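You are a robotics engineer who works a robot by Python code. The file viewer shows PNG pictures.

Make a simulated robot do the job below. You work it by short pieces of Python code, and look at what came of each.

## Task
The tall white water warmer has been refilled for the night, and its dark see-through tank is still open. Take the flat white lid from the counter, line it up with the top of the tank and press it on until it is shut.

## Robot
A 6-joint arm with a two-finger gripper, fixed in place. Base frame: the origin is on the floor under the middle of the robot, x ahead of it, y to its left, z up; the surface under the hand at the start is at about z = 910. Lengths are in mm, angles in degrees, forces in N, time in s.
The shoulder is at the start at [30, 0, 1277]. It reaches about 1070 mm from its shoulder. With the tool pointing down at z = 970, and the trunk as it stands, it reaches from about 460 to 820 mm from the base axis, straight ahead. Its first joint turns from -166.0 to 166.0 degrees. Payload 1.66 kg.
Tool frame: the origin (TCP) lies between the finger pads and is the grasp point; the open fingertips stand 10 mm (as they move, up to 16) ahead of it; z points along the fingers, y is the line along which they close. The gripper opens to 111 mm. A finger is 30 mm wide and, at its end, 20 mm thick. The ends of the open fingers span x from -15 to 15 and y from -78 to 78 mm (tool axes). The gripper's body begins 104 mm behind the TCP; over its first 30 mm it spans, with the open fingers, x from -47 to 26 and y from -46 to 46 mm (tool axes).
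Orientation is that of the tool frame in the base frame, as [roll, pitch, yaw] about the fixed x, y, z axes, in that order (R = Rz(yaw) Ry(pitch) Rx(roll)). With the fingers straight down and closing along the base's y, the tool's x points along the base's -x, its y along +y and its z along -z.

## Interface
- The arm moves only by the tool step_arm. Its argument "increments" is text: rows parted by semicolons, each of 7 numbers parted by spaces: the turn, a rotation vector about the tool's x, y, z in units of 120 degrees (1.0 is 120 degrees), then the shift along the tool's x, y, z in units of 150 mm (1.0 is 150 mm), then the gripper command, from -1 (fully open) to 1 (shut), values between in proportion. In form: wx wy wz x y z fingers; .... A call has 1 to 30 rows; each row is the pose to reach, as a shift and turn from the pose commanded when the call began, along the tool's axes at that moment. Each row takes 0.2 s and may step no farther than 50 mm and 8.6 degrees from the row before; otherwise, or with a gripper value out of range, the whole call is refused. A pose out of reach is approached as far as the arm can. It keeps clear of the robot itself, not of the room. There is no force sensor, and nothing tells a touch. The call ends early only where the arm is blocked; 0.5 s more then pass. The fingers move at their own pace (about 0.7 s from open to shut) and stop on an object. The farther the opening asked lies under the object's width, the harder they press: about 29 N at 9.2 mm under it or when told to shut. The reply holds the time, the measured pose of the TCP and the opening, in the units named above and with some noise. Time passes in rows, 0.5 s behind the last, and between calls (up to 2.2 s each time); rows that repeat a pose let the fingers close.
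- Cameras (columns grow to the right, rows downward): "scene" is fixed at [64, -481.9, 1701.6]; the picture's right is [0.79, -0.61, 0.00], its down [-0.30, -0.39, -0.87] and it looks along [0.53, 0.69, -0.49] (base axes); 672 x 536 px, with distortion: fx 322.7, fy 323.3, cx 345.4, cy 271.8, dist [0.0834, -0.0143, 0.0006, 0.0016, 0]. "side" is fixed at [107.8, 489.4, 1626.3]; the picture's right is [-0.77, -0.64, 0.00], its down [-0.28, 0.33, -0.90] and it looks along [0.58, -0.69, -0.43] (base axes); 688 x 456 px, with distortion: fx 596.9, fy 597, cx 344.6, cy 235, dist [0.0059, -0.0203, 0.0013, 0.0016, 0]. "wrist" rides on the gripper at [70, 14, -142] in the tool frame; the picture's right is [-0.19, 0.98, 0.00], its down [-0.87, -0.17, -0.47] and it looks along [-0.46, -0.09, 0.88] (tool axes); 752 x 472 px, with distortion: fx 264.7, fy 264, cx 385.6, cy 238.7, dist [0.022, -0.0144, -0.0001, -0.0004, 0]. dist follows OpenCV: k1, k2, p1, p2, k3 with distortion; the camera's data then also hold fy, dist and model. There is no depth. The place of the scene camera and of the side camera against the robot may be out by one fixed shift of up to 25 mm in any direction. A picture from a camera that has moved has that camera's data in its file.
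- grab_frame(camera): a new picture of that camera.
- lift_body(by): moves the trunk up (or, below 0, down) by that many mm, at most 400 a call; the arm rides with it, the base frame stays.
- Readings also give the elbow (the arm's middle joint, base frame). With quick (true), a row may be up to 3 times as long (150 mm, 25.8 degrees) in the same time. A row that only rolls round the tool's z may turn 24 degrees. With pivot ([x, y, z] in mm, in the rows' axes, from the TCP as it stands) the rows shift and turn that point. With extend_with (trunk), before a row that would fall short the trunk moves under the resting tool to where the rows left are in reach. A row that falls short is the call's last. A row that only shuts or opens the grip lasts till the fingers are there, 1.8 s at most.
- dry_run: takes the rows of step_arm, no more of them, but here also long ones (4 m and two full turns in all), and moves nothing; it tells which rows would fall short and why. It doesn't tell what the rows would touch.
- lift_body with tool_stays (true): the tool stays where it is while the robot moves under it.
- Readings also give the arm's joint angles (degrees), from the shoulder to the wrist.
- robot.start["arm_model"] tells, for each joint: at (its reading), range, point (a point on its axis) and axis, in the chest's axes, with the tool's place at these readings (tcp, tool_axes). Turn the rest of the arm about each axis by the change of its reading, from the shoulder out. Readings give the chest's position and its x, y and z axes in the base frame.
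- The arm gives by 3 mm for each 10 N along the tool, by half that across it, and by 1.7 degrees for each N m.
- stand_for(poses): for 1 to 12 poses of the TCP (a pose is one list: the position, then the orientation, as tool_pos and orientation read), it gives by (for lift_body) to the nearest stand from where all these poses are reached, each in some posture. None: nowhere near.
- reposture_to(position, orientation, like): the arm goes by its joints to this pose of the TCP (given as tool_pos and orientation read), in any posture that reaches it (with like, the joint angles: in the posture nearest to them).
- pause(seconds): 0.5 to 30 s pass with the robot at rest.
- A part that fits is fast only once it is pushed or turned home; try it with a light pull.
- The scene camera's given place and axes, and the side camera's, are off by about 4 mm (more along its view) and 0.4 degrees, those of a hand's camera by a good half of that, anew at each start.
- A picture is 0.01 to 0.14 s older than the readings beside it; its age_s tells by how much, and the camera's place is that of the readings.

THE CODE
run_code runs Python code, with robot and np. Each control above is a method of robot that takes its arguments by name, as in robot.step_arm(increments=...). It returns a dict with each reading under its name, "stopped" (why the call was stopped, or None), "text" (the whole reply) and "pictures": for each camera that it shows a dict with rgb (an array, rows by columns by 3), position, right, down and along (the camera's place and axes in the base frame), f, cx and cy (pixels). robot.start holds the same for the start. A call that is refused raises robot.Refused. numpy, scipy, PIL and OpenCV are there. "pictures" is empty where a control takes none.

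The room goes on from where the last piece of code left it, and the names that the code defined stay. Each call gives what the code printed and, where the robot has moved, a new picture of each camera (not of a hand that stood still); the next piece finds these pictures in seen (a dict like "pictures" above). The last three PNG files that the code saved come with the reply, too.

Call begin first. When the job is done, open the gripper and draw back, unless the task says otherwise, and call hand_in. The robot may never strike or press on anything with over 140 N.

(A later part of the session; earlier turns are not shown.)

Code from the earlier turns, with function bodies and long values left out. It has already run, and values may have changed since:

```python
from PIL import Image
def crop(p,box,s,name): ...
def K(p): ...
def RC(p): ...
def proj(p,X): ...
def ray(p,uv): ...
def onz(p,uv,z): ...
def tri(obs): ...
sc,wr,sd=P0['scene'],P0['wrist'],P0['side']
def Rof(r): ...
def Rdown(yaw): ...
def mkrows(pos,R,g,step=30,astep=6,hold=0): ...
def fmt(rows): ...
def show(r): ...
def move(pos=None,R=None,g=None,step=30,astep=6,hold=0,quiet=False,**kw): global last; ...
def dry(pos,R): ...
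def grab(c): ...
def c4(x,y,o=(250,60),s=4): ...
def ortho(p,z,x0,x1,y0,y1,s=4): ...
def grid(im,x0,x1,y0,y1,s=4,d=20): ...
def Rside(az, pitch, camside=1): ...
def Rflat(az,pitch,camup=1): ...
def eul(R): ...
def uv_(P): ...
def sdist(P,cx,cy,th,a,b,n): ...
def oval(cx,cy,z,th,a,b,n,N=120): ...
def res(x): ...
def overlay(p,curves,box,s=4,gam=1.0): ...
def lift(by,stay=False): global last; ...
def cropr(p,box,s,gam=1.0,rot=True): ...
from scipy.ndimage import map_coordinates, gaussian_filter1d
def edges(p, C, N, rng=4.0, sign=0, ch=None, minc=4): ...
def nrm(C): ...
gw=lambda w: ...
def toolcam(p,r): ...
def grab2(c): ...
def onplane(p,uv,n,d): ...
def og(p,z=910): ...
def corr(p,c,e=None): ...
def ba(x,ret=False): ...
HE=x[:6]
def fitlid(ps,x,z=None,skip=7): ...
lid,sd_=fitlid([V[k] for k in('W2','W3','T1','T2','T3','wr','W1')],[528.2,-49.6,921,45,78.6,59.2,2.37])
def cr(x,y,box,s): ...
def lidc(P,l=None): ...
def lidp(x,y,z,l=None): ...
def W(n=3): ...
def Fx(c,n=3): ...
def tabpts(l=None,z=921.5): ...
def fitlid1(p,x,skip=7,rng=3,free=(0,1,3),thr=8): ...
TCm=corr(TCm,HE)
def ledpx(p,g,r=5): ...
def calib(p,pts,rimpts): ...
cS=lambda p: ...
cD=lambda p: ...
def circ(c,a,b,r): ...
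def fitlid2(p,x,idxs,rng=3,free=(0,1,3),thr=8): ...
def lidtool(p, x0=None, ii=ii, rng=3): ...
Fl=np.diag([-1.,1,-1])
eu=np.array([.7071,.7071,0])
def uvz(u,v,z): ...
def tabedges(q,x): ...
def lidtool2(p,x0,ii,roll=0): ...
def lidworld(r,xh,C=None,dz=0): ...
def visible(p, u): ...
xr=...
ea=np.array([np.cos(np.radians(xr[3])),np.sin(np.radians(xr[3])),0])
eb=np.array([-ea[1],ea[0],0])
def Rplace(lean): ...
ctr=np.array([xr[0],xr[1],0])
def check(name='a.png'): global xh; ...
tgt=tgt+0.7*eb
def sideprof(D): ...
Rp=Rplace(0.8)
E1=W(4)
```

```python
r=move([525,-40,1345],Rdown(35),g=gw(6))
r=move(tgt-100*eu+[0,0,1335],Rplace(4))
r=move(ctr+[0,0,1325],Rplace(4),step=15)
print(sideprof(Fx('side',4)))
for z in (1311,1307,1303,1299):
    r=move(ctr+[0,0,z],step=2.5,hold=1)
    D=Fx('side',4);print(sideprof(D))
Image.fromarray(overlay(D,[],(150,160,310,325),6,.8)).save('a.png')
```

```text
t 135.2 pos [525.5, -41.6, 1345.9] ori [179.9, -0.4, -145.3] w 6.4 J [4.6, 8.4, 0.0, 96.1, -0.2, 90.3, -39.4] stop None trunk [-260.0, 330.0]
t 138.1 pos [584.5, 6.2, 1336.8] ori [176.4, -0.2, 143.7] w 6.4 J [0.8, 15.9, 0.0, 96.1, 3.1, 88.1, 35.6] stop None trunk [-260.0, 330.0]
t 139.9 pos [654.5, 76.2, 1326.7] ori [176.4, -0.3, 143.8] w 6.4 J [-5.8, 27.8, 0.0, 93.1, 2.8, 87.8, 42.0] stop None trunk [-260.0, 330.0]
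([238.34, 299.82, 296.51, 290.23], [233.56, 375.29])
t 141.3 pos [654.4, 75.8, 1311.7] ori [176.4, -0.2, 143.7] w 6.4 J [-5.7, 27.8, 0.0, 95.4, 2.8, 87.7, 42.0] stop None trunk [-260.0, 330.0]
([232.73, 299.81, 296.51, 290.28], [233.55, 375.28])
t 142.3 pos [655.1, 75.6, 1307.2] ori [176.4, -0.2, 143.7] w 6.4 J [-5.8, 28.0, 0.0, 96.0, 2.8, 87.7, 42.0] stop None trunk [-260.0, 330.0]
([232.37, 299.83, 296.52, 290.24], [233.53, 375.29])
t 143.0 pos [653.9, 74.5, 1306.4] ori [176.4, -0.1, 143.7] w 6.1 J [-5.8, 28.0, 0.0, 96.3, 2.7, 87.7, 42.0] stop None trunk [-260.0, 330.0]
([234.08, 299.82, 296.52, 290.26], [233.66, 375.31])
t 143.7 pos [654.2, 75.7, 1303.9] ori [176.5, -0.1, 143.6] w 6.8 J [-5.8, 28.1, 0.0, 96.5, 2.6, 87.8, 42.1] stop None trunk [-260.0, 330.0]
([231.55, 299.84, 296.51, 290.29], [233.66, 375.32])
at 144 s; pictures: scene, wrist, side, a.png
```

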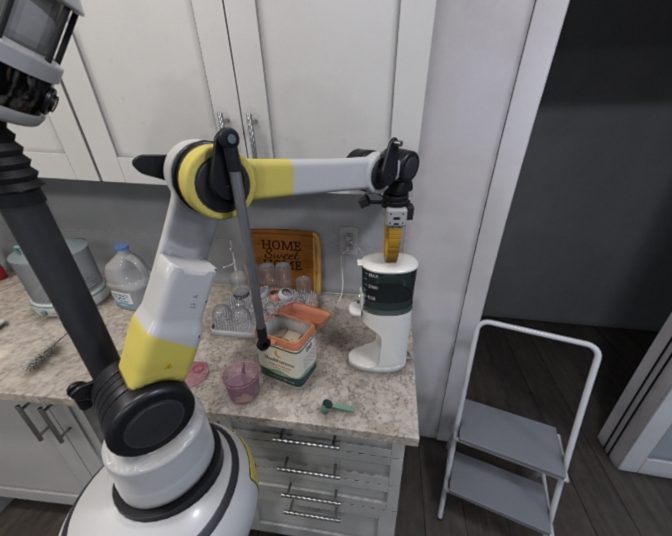

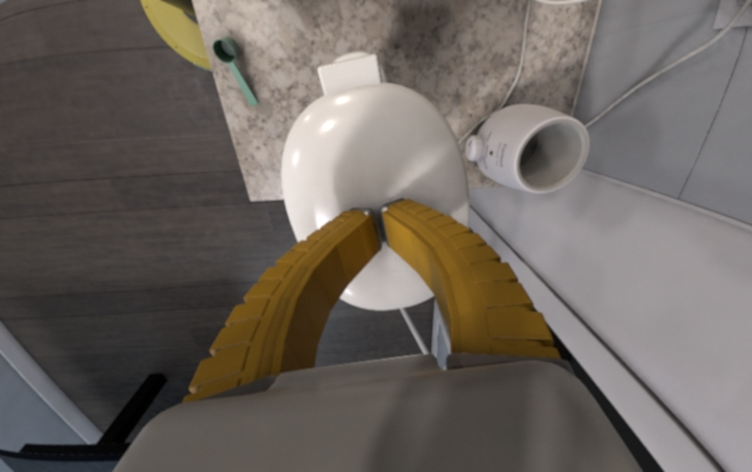

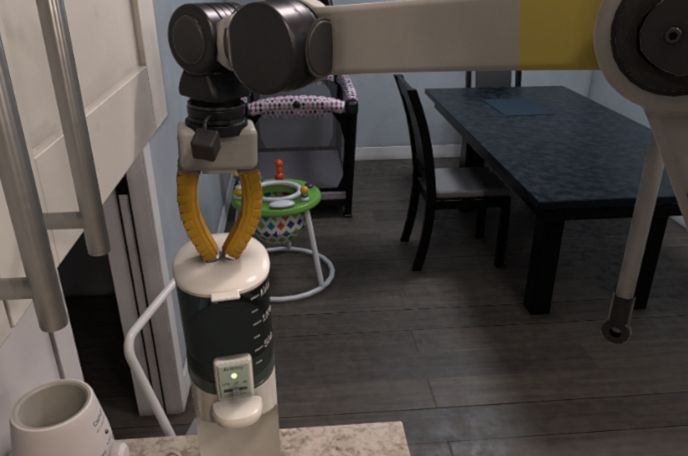

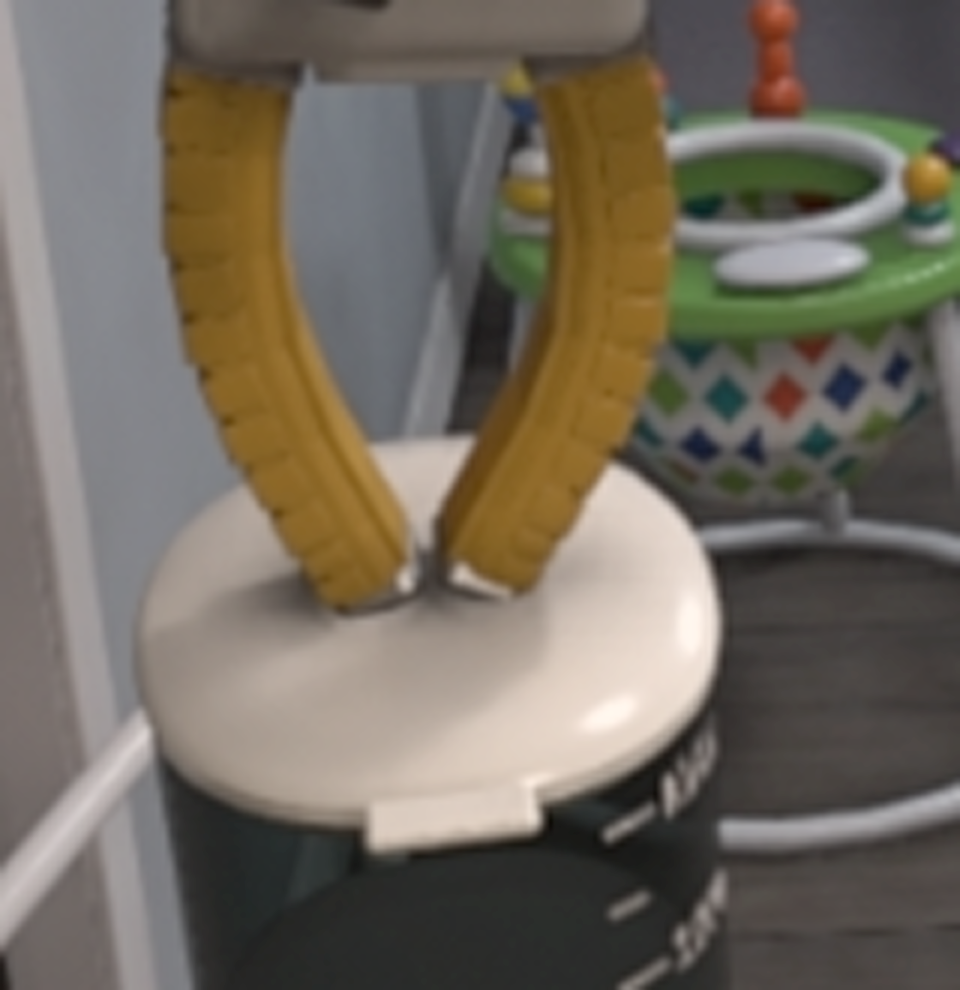

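```python
for z in (1295,1291):
    r=move(ctr+[0,0,z],step=2,hold=2)
    D=Fx('side',4);print(sideprof(D))
Image.fromarray(overlay(D,[],(150,160,310,325),5,.8)).save('a.png')
r=move(ctr+[0,0,1322],step=5)
print(sideprof(Fx('side',4)))
```

```text
t 144.6 pos [654.1, 74.7, 1304.7] ori [176.5, 0.0, 143.6] w 7.1 J [-5.9, 28.2, 0.0, 96.6, 2.6, 87.8, 42.1] stop None trunk [-260.0, 330.0]
([231.07, 299.86, 296.53, 290.29], [233.7, 375.32])
t 145.5 pos [653.3, 74.7, 1302.5] ori [176.6, -0.1, 143.7] w 7.6 J [-5.9, 28.2, 0.0, 96.9, 2.5, 87.8, 42.1] stop None trunk [-260.0, 330.0]
([231.54, 299.87, 296.52, 290.3], [233.66, 375.36])
t 147.3 pos [654.7, 75.3, 1322.4] ori [176.4, -0.2, 143.7] w 6.4 J [-5.7, 27.7, 0.0, 93.6, 2.8, 87.7, 42.0] stop None trunk [-260.0, 330.0]
([233.75, 299.83, 296.52, 290.26], [233.64, 375.37])
at 147 s; pictures: scene, wrist, side, a.png
```

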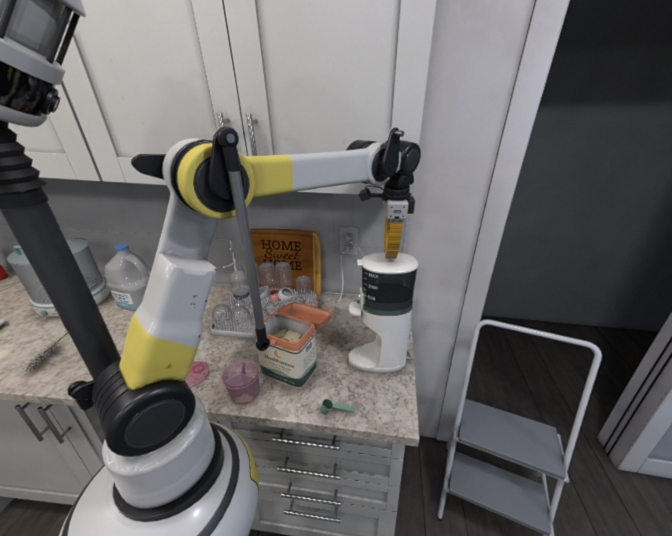

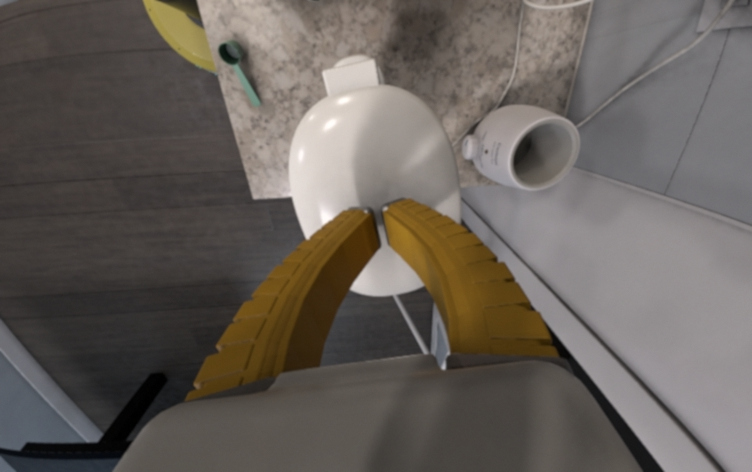

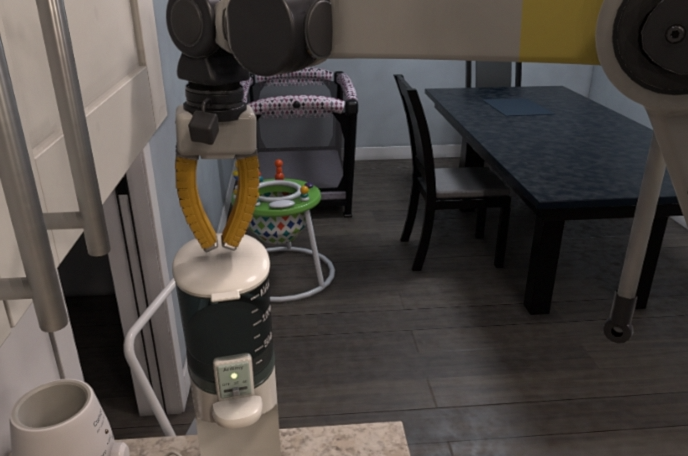

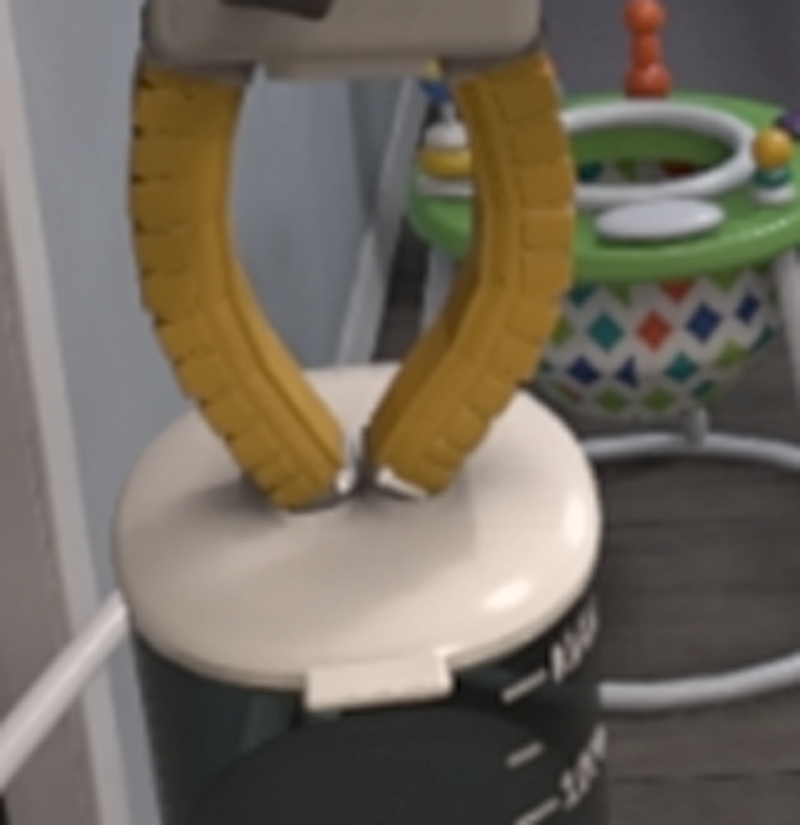

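```python
Rt=Rdown(xr[3]);tp=ctr-95.5*ea
r=move(tp+[0,0,1322],Rt,g=gw(52),step=15)
r=move(tp+[0,0,1304],step=8)
p=W();lt=np.array([xr[0],xr[1],1286.8,xr[3],*lid[4:]])
a=overlay(p,[oval(*lt),tabpts(lt,1286.2)],(310,180,470,340),4,.8)
Image.fromarray(a).save('a.png')
```

```text
t 149.2 pos [577.2, 131.3, 1322.0] ori [-179.7, -0.1, 143.9] w 51.9 J [-13.5, 18.8, 0.0, 97.4, -0.1, 90.2, 49.6] stop None trunk [-260.0, 330.0]
t 150.1 pos [576.3, 130.4, 1304.8] ori [-179.7, -0.1, 143.9] w 51.9 J [-13.5, 19.2, 0.0, 100.3, 0.0, 90.2, 49.6] stop None trunk [-260.0, 330.0]
at 150 s; pictures: scene, wrist, side, a.png
```

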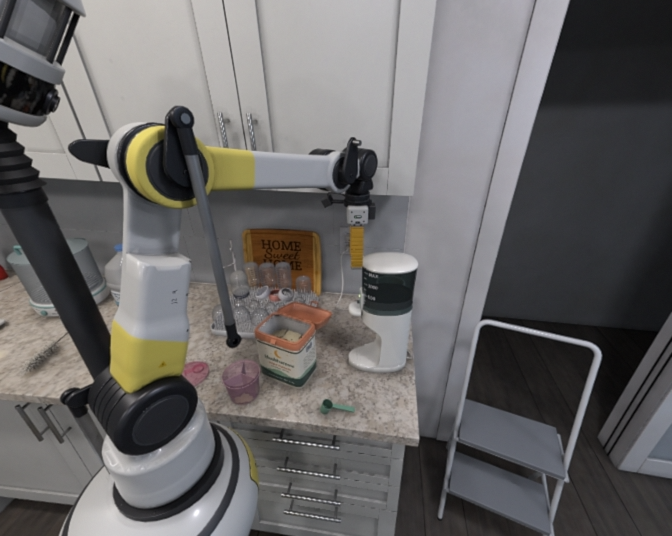

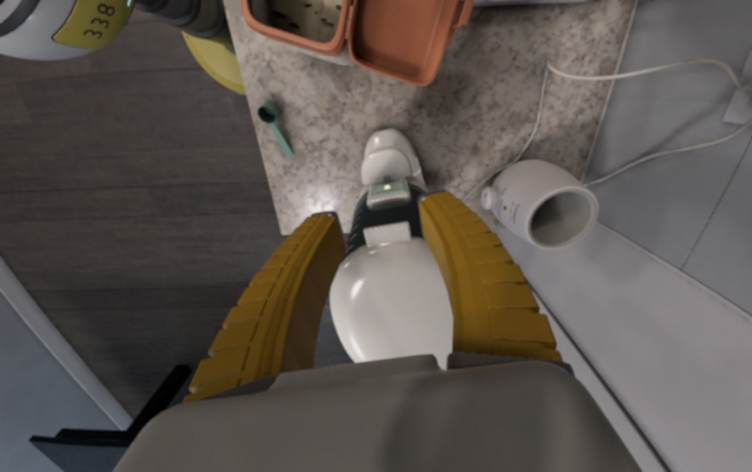

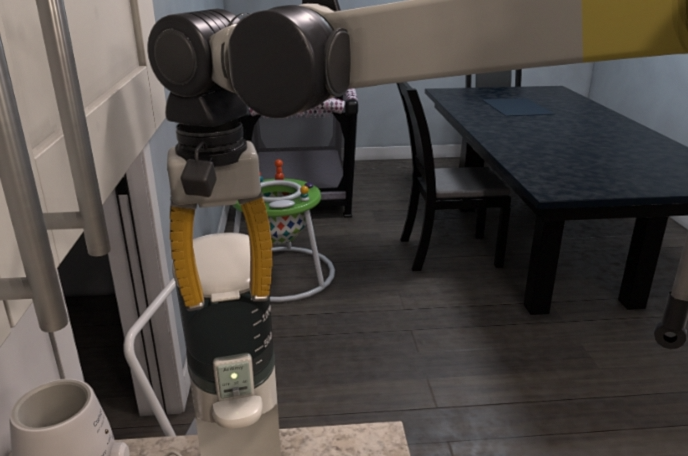

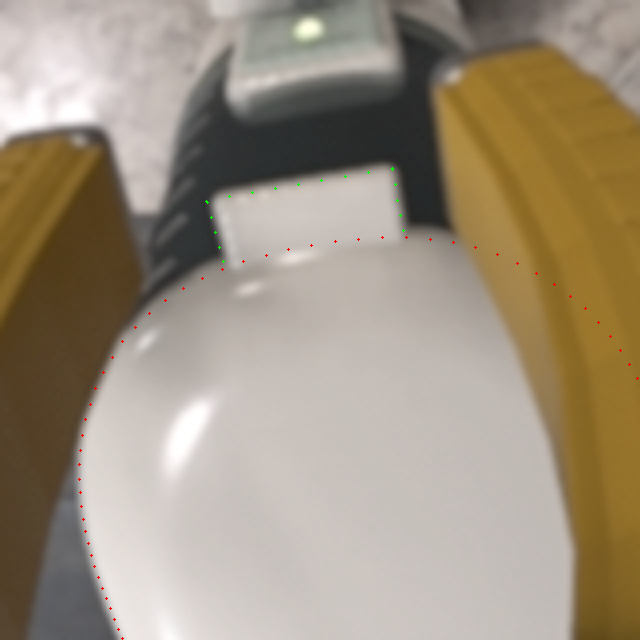

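```python
tp=tp+1.0*eb
r=move(tp+[0,0,1276],step=5)
r=move(tp+[0,0,1277.5],g=gw(30),hold=1)
def tabrow(D):
    g=D['rgb'].astype(float)[...,2];v=[]
    for c in range(220,231):
        ts=np.arange(295,306,.05);pr=map_coordinates(g,[ts,np.full(len(ts),c)],order=1);v.append(ts[(-gaussian_filter1d(pr,12,order=1)).argmax()])
    return round(float(np.mean(v)),2)
print('tab row',tabrow(Fx('side',4)))
r=move(g=gw(23),hold=2)
D=Fx('side',4);print('tab row',tabrow(D));ims=[overlay(D,[],(180,260,275,335),6,.8)]
for z in (1279,1280.5):
    r=move(tp+[0,0,z],step=.75,hold=1)
    D=Fx('side',4);print('tab row',tabrow(D),ledpx(D,(234,376)));ims.append(overlay(D,[],(180,260,275,335),6,.8))
Image.fromarray(np.hstack(ims)).save('a.png')
```

```text
t 151.7 pos [578.1, 132.4, 1277.2] ori [-179.7, -0.1, 143.9] w 51.9 J [-13.6, 20.3, 0.0, 104.5, 0.0, 90.2, 49.6] stop None trunk [-260.0, 330.0]
t 152.5 pos [577.9, 132.0, 1279.2] ori [-179.7, -0.1, 143.9] w 30.9 J [-13.6, 20.2, 0.0, 104.3, -0.1, 90.2, 49.6] stop None trunk [-260.0, 330.0]
tab row 299.77
t 153.7 pos [577.9, 132.0, 1279.1] ori [-179.7, -0.1, 143.9] w 24.8 J [-13.6, 20.2, 0.0, 104.3, 0.0, 90.2, 49.6] stop None trunk [-260.0, 330.0]
tab row 299.14
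t 154.4 pos [577.3, 131.6, 1278.8] ori [-179.7, -0.1, 143.9] w 24.8 J [-13.6, 20.2, 0.0, 104.2, 0.0, 90.2, 49.6] stop None trunk [-260.0, 330.0]
tab row 298.39 (np.float64(233.92863807713925), np.float64(375.4292909663548))
t 155.1 pos [578.5, 132.0, 1280.3] ori [-179.7, -0.1, 143.9] w 24.8 J [-13.5, 20.1, 0.0, 103.9, 0.0, 90.2, 49.6] stop None trunk [-260.0, 330.0]
tab row 297.4 (np.float64(233.90972269300835), np.float64(375.4443086549228))
at 155 s; pictures: scene, wrist, side, a.png
```

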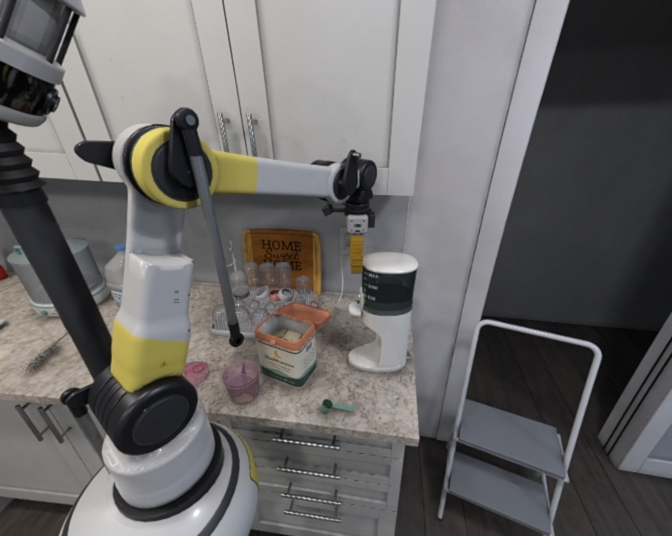

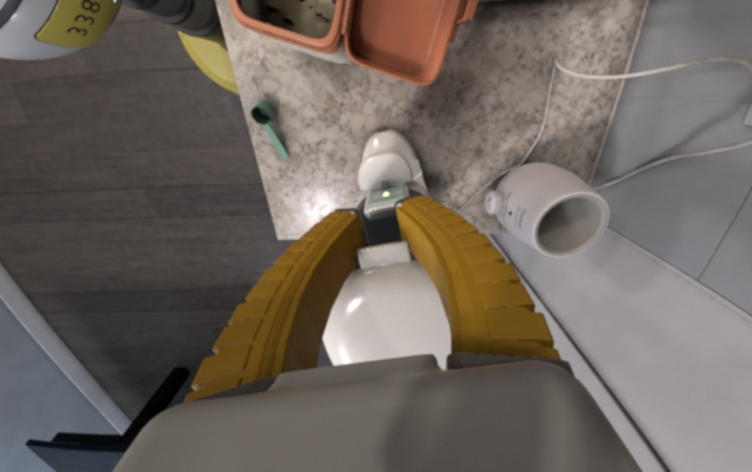

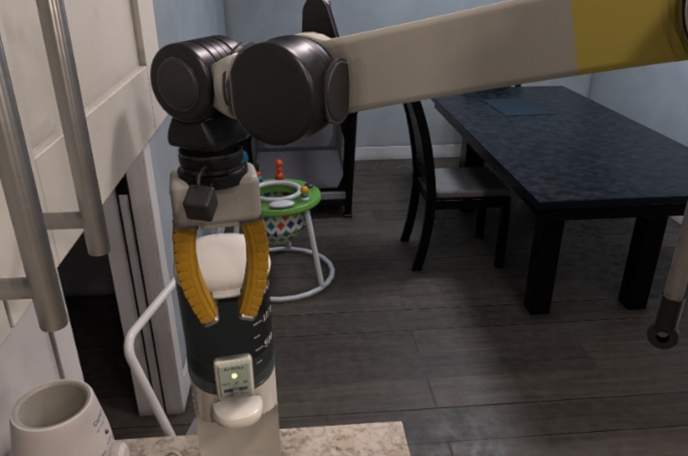

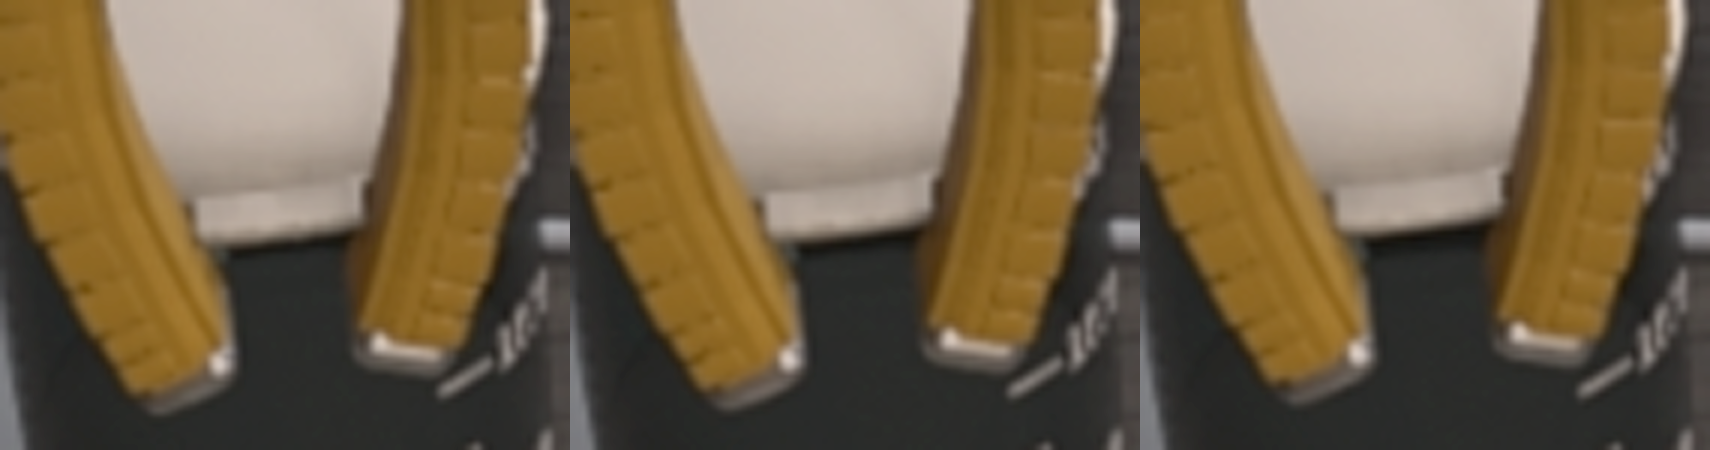

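```python
r=move(g=gw(50),hold=2)
D=Fx('side',4);print('tab row',tabrow(D));a=overlay(D,[],(165,225,285,335),6,.8)
r=move(tp+[0,0,1335],step=8)
r=move(tp-60*eu+[0,0,1340],step=20)
D=Fx('side',4);print('tab row',tabrow(D),sideprof(D))
Image.fromarray(np.hstack([a,overlay(D,[],(165,225,285,335),6,.8)])).save('a.png')
```

```text
t 156.3 pos [578.5, 132.0, 1280.3] ori [-179.7, -0.1, 143.9] w 49.9 J [-13.6, 20.1, 0.0, 103.9, 0.0, 90.2, 49.6] stop None trunk [-260.0, 330.0]
tab row 300.36
t 158.1 pos [577.8, 132.2, 1335.7] ori [-179.7, -0.1, 143.9] w 49.9 J [-13.6, 18.7, 0.0, 95.1, 0.0, 90.3, 49.6] stop None trunk [-260.0, 330.0]
t 159.4 pos [534.5, 90.4, 1341.3] ori [-179.9, -0.2, 144.0] w 49.9 J [-10.1, 10.8, 0.0, 96.5, 0.0, 90.1, 46.2] stop None trunk [-260.0, 330.0]
tab row 300.39 ([233.62, 300.45, 296.85, 291.05], [233.93, 375.44])
at 159 s; pictures: scene, wrist, side, a.png
```

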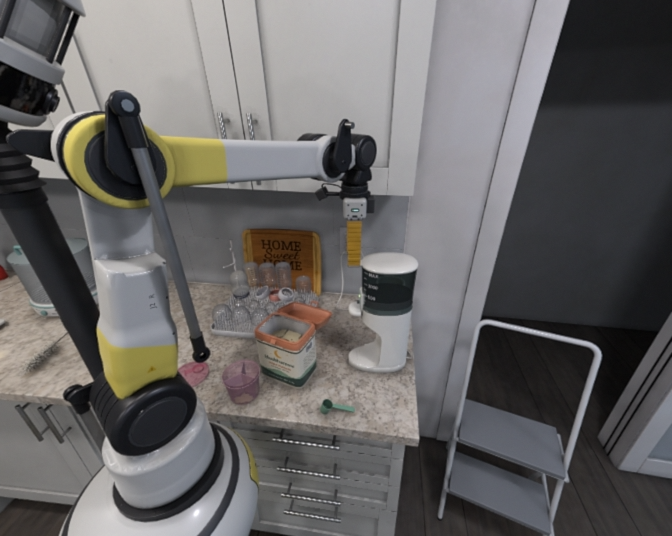

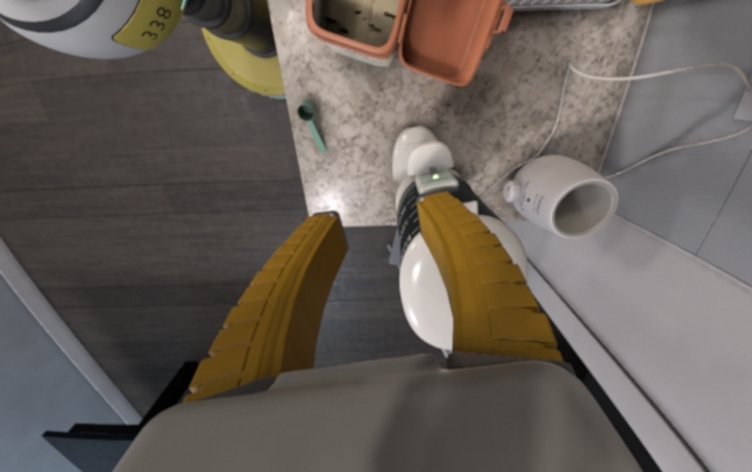

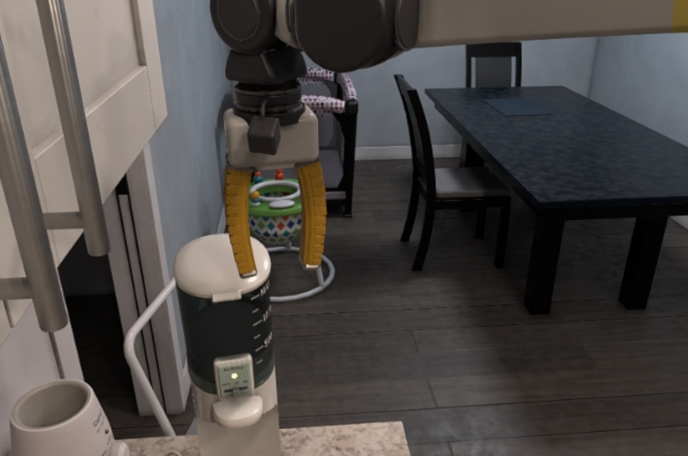

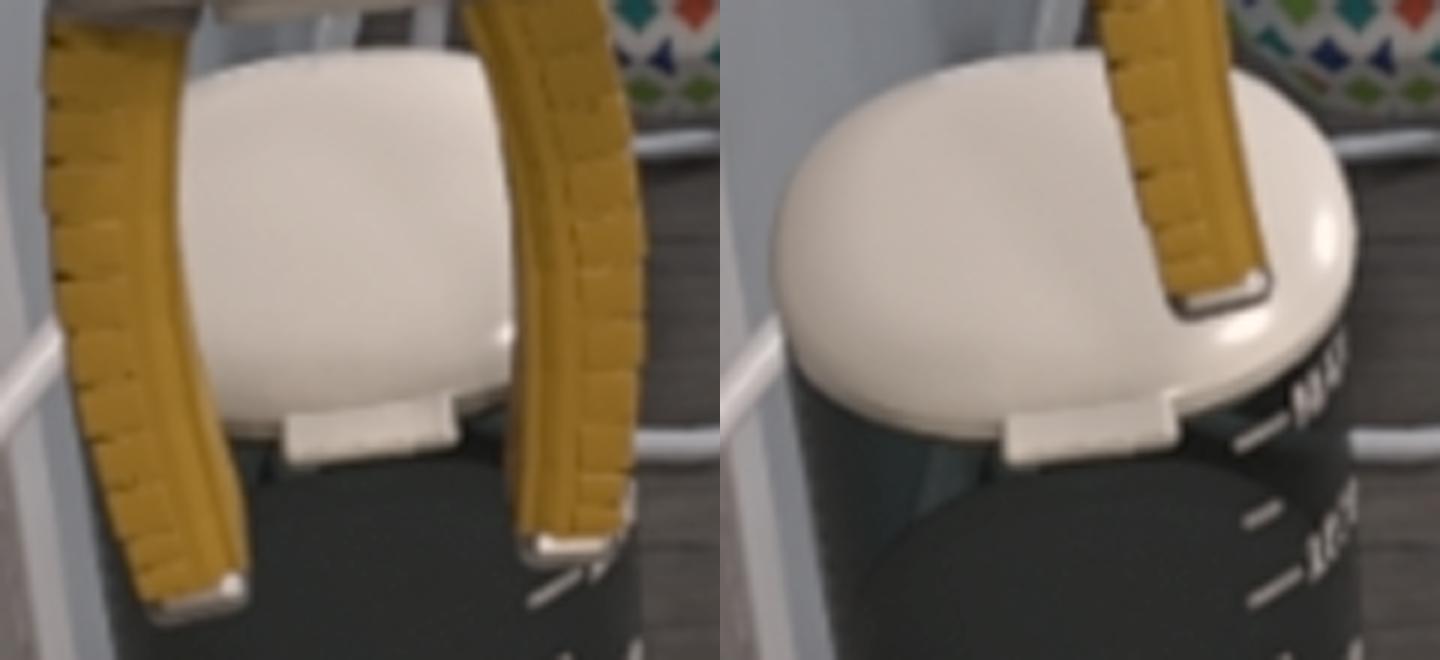

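```python
def track(D):
    g=D['rgb'].astype(float)[...,2]
    def e(fixed,rng_,sg,horiz):
        v=[]
        for k in fixed:
            ts=np.arange(*rng_,.05);co=[np.full(len(ts),k),ts] if horiz else [ts,np.full(len(ts),k)]
            v.append(ts[(sg*gaussian_filter1d(map_coordinates(g,co,order=1),12,order=1)).argmax()])
        return round(float(np.mean(v)),2)
    return dict(tabrow=tabrow(D),tabL=e((299,300),(207,217),1,True),tabR=e((296,297),(236,246),-1,True),lidR=e(range(258,267),(265,275),-1,True),nearL=e(range(196,206),(288,303),-1,False),
                panelL=e(range(366,380),(210,218),1,True),paneltop=e(range(225,243),(350,360),1,False),tankR=e(range(380,400),(270,281),-1,True))
print('start ',track(sd))
r=move(ctr-30*eu+[0,0,1335],Rplace(4),g=gw(6))
r=move(ctr+[0,0,1315],Rplace(4),step=10)
print('above ',track(Fx('side',4)))
for z in (1307,1304,1301,1298,1295,1291):
    r=move(ctr+[0,0,z],step=2,hold=2)
    print(z,track(Fx('side',4)))
r=move(ctr+[0,0,1322],step=4)
print('off   ',track(Fx('side',4)))
```

```text
start  {'tabrow': 296.13, 'tabL': 211.05, 'tabR': 236.63, 'lidR': 268.11, 'nearL': 295.26, 'panelL': 214.01, 'paneltop': 355.23, 'tankR': 276.02}
t 161.2 pos [633.8, 53.6, 1336.6] ori [176.2, -0.4, 143.5] w 6.8 J [-3.7, 23.8, 0.0, 93.3, 3.2, 87.9, 40.1] stop None trunk [-260.0, 330.0]
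t 162.3 pos [654.4, 75.4, 1315.6] ori [176.3, -0.4, 143.5] w 6.8 J [-5.7, 27.8, 0.0, 94.8, 3.1, 87.8, 42.0] stop None trunk [-260.0, 330.0]
above  {'tabrow': 300.35, 'tabL': 211.95, 'tabR': 240.85, 'lidR': 270.08, 'nearL': 296.82, 'panelL': 214.2, 'paneltop': 358.49, 'tankR': 276.12}
t 163.5 pos [653.3, 75.0, 1308.0] ori [176.2, -0.4, 143.5] w 6.8 J [-5.7, 27.9, 0.0, 95.9, 3.1, 87.7, 42.0] stop None trunk [-260.0, 330.0]
1307 {'tabrow': 300.36, 'tabL': 211.95, 'tabR': 240.85, 'lidR': 270.07, 'nearL': 296.81, 'panelL': 214.2, 'paneltop': 358.49, 'tankR': 276.12}
t 164.4 pos [653.6, 76.2, 1305.9] ori [176.2, -0.4, 143.5] w 6.8 J [-5.6, 28.0, 0.0, 96.3, 3.1, 87.8, 42.0] stop None trunk [-260.0, 330.0]
1304 {'tabrow': 300.34, 'tabL': 211.95, 'tabR': 240.85, 'lidR': 270.04, 'nearL': 296.81, 'panelL': 214.19, 'paneltop': 358.47, 'tankR': 276.12}
t 165.3 pos [654.1, 74.3, 1305.6] ori [176.3, -0.3, 143.6] w 6.8 J [-5.7, 28.0, 0.0, 96.5, 2.9, 87.8, 42.1] stop None trunk [-260.0, 330.0]
1301 {'tabrow': 300.35, 'tabL': 211.95, 'tabR': 240.85, 'lidR': 270.04, 'nearL': 296.84, 'panelL': 214.26, 'paneltop': 358.49, 'tankR': 276.12}
t 166.2 pos [653.5, 74.8, 1304.8] ori [176.3, -0.2, 143.6] w 7.3 J [-5.7, 28.0, 0.0, 96.6, 2.8, 87.7, 42.1] stop None trunk [-260.0, 330.0]
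1298 {'tabrow': 300.36, 'tabL': 211.95, 'tabR': 240.88, 'lidR': 270.06, 'nearL': 296.84, 'panelL': 214.22, 'paneltop': 358.48, 'tankR': 276.13}
t 167.1 pos [653.3, 74.2, 1303.9] ori [176.3, -0.2, 143.6] w 7.8 J [-5.8, 28.1, 0.0, 96.7, 2.8, 87.7, 42.1] stop None trunk [-260.0, 330.0]
1295 {'tabrow': 300.36, 'tabL': 211.98, 'tabR': 240.88, 'lidR': 270.1, 'nearL': 296.85, 'panelL': 214.23, 'paneltop': 358.5, 'tankR': 276.13}
t 168.0 pos [655.0, 74.2, 1302.5] ori [176.4, -0.1, 143.7] w 7.9 J [-5.7, 28.1, 0.0, 97.0, 2.8, 87.7, 42.1] stop None trunk [-260.0, 330.0]
1291 {'tabrow': 300.4, 'tabL': 212.0, 'tabR': 240.88, 'lidR': 270.11, 'nearL': 296.87, 'panelL': 214.24, 'paneltop': 358.49, 'tankR': 276.15}
t 170.0 pos [654.5, 75.5, 1324.1] ori [176.2, -0.4, 143.6] w 6.7 J [-5.7, 27.8, 0.0, 93.6, 3.1, 87.8, 42.1] stop None trunk [-260.0, 330.0]
off    {'tabrow': 300.36, 'tabL': 211.95, 'tabR': 240.85, 'lidR': 270.07, 'nearL': 296.82, 'panelL': 214.22, 'paneltop': 358.49, 'tankR': 276.13}
at 170 s; pictures: scene, wrist, side
```

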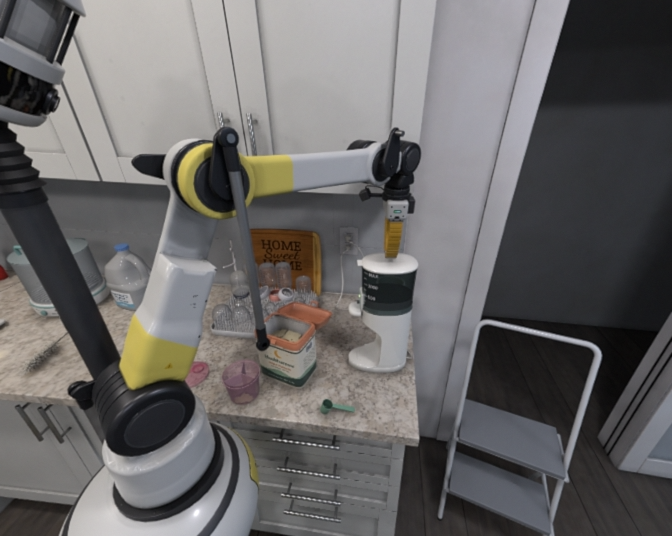

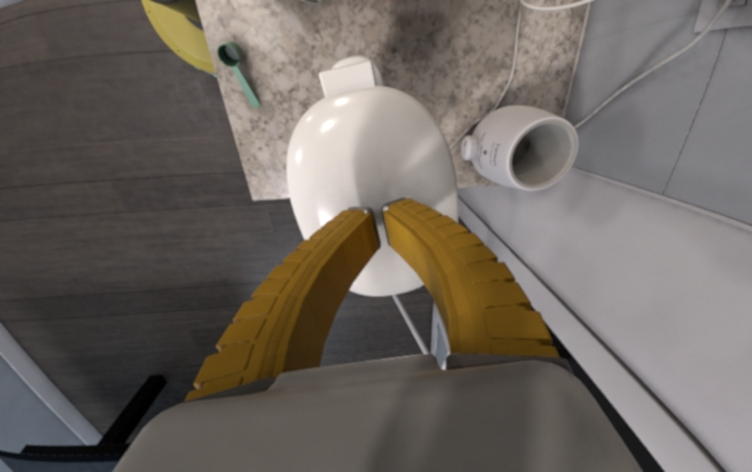

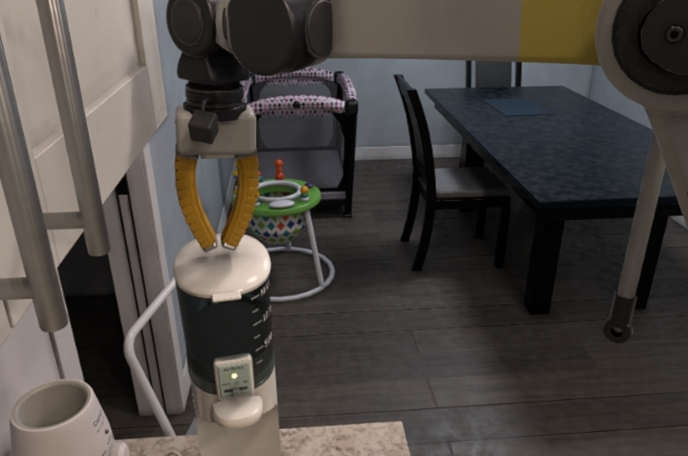

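```python
r=move(tgt+[0,0,1310],Rplace(1.5),g=-1,hold=3)
p=W(4);l7,m_,n_=fitlid2(p,lt,list(range(0,15))+list(range(105,120))+list(range(36,53))+list(range(68,85)));print(np.round(l7,2).tolist(),m_,n_)
print('lid vs rim a,b',(l7[:2]-xr[:2])@ea[:2],(l7[:2]-xr[:2])@eb[:2],'yaw',l7[3]-xr[3])
Image.fromarray(overlay(p,[oval(*l7),tabpts(l7,1286.2),oval(*lt)],(250,45,520,330),4,.8)).save('a.png')
print(track(Fx('side',4)))
```

```text
t 171.3 pos [655.4, 77.0, 1309.7] ori [178.6, -0.1, 143.7] w 110.8 J [-6.6, 29.0, 0.0, 94.9, 1.1, 89.1, 43.0] stop None trunk [-260.0, 330.0]
[657.31, 73.79, 1286.8, -35.09, 78.53, 59.09, 2.36] 0.11839330411036364 53
lid vs rim a,b 3.253253288012808 -0.2259645344651966 yaw 0.7226987768153847
{'tabrow': 300.35, 'tabL': 212.0, 'tabR': 240.85, 'lidR': 270.0, 'nearL': 296.84, 'panelL': 214.22, 'paneltop': 358.48, 'tankR': 276.12}
at 171 s; pictures: scene, wrist, side, a.png
```

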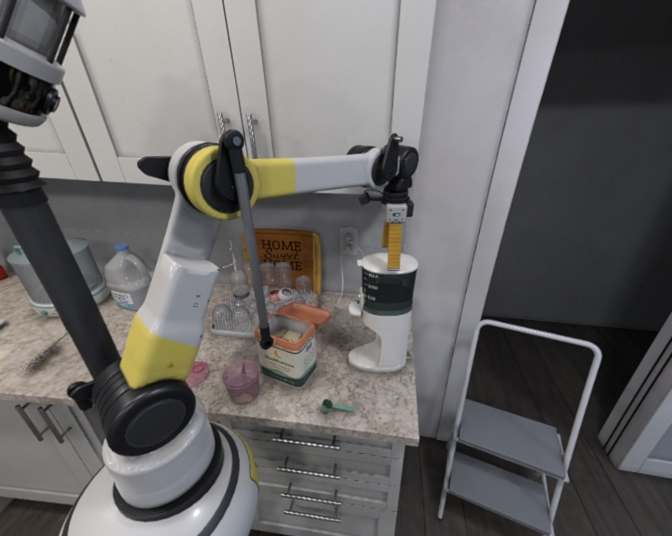

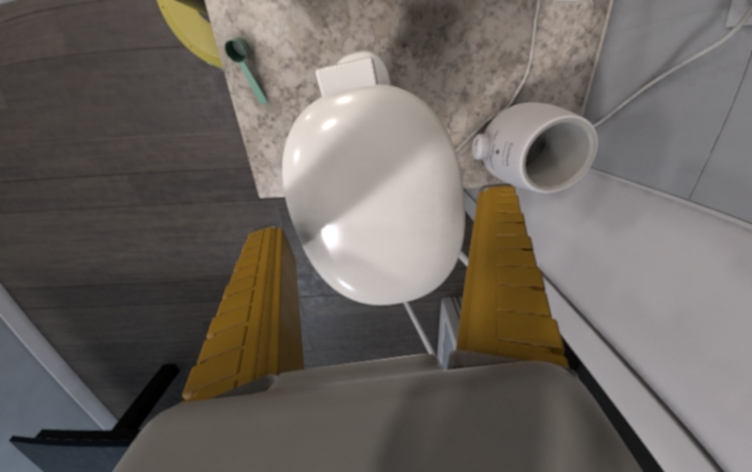

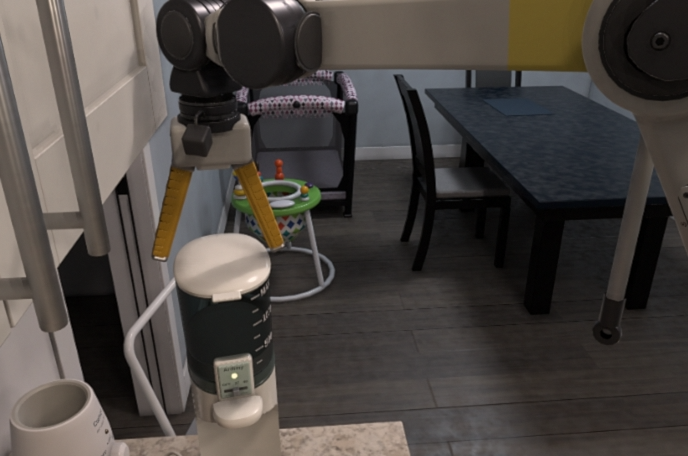

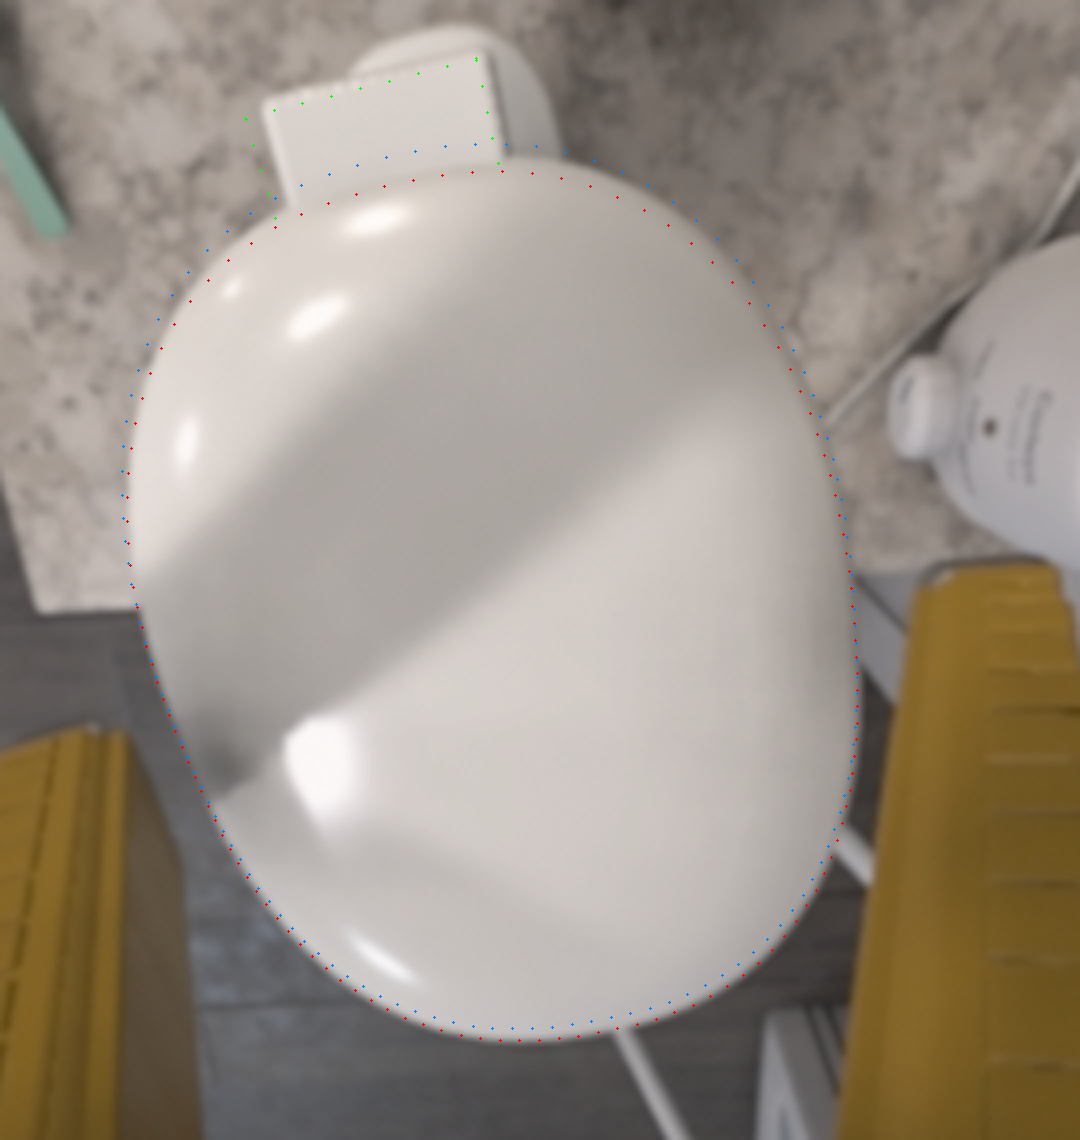

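```python
robot.pause(seconds=1)
def pose_avg(n=6):
    ps=[corr(grab('wrist'),HE) for i in range(n)];q=dict(ps[-1])
    for k in('position','right','down','along'): q[k]=np.mean([p[k] for p in ps],0)
    q['rgb']=np.mean([p['rgb'] for p in ps],0).round().astype(np.uint8)
    R=RC(q).T@RC(TCm);return q,R,q['position']-R@TCm['position']
p,R,tcp=pose_avg();print(tcp)
ii3=list(range(0,52))+list(range(69,120))
x8,q,Cc=lidtool2(p,[1.5,-1,-22,0.7,-.9],ii3)
c=R@Fl@x8[:3]+tcp;print('lid centre vs rim',(c-ctr)@ea,(c-ctr)@eb,c[2]-1282.7)
Image.fromarray(overlay(q,[Cc],(250,45,520,330),3,.8)).save('a.png')
Image.fromarray(np.hstack([overlay(Fx('side',5),[],(165,225,285,325),7,.7),overlay(Fx('scene',5),[],(350,235,425,305),10,.8)])).save('b.png')
```

```text
[ 656.3   77.  1311.3]
[1.16, -2.55, -23.83, 0.24, -0.94] 0.11 76 15
lid centre vs rim 1.7049369297906256 -0.2152289283511365 4.690161288547188
at 172 s; pictures: scene, wrist, side, a.png, b.png
```

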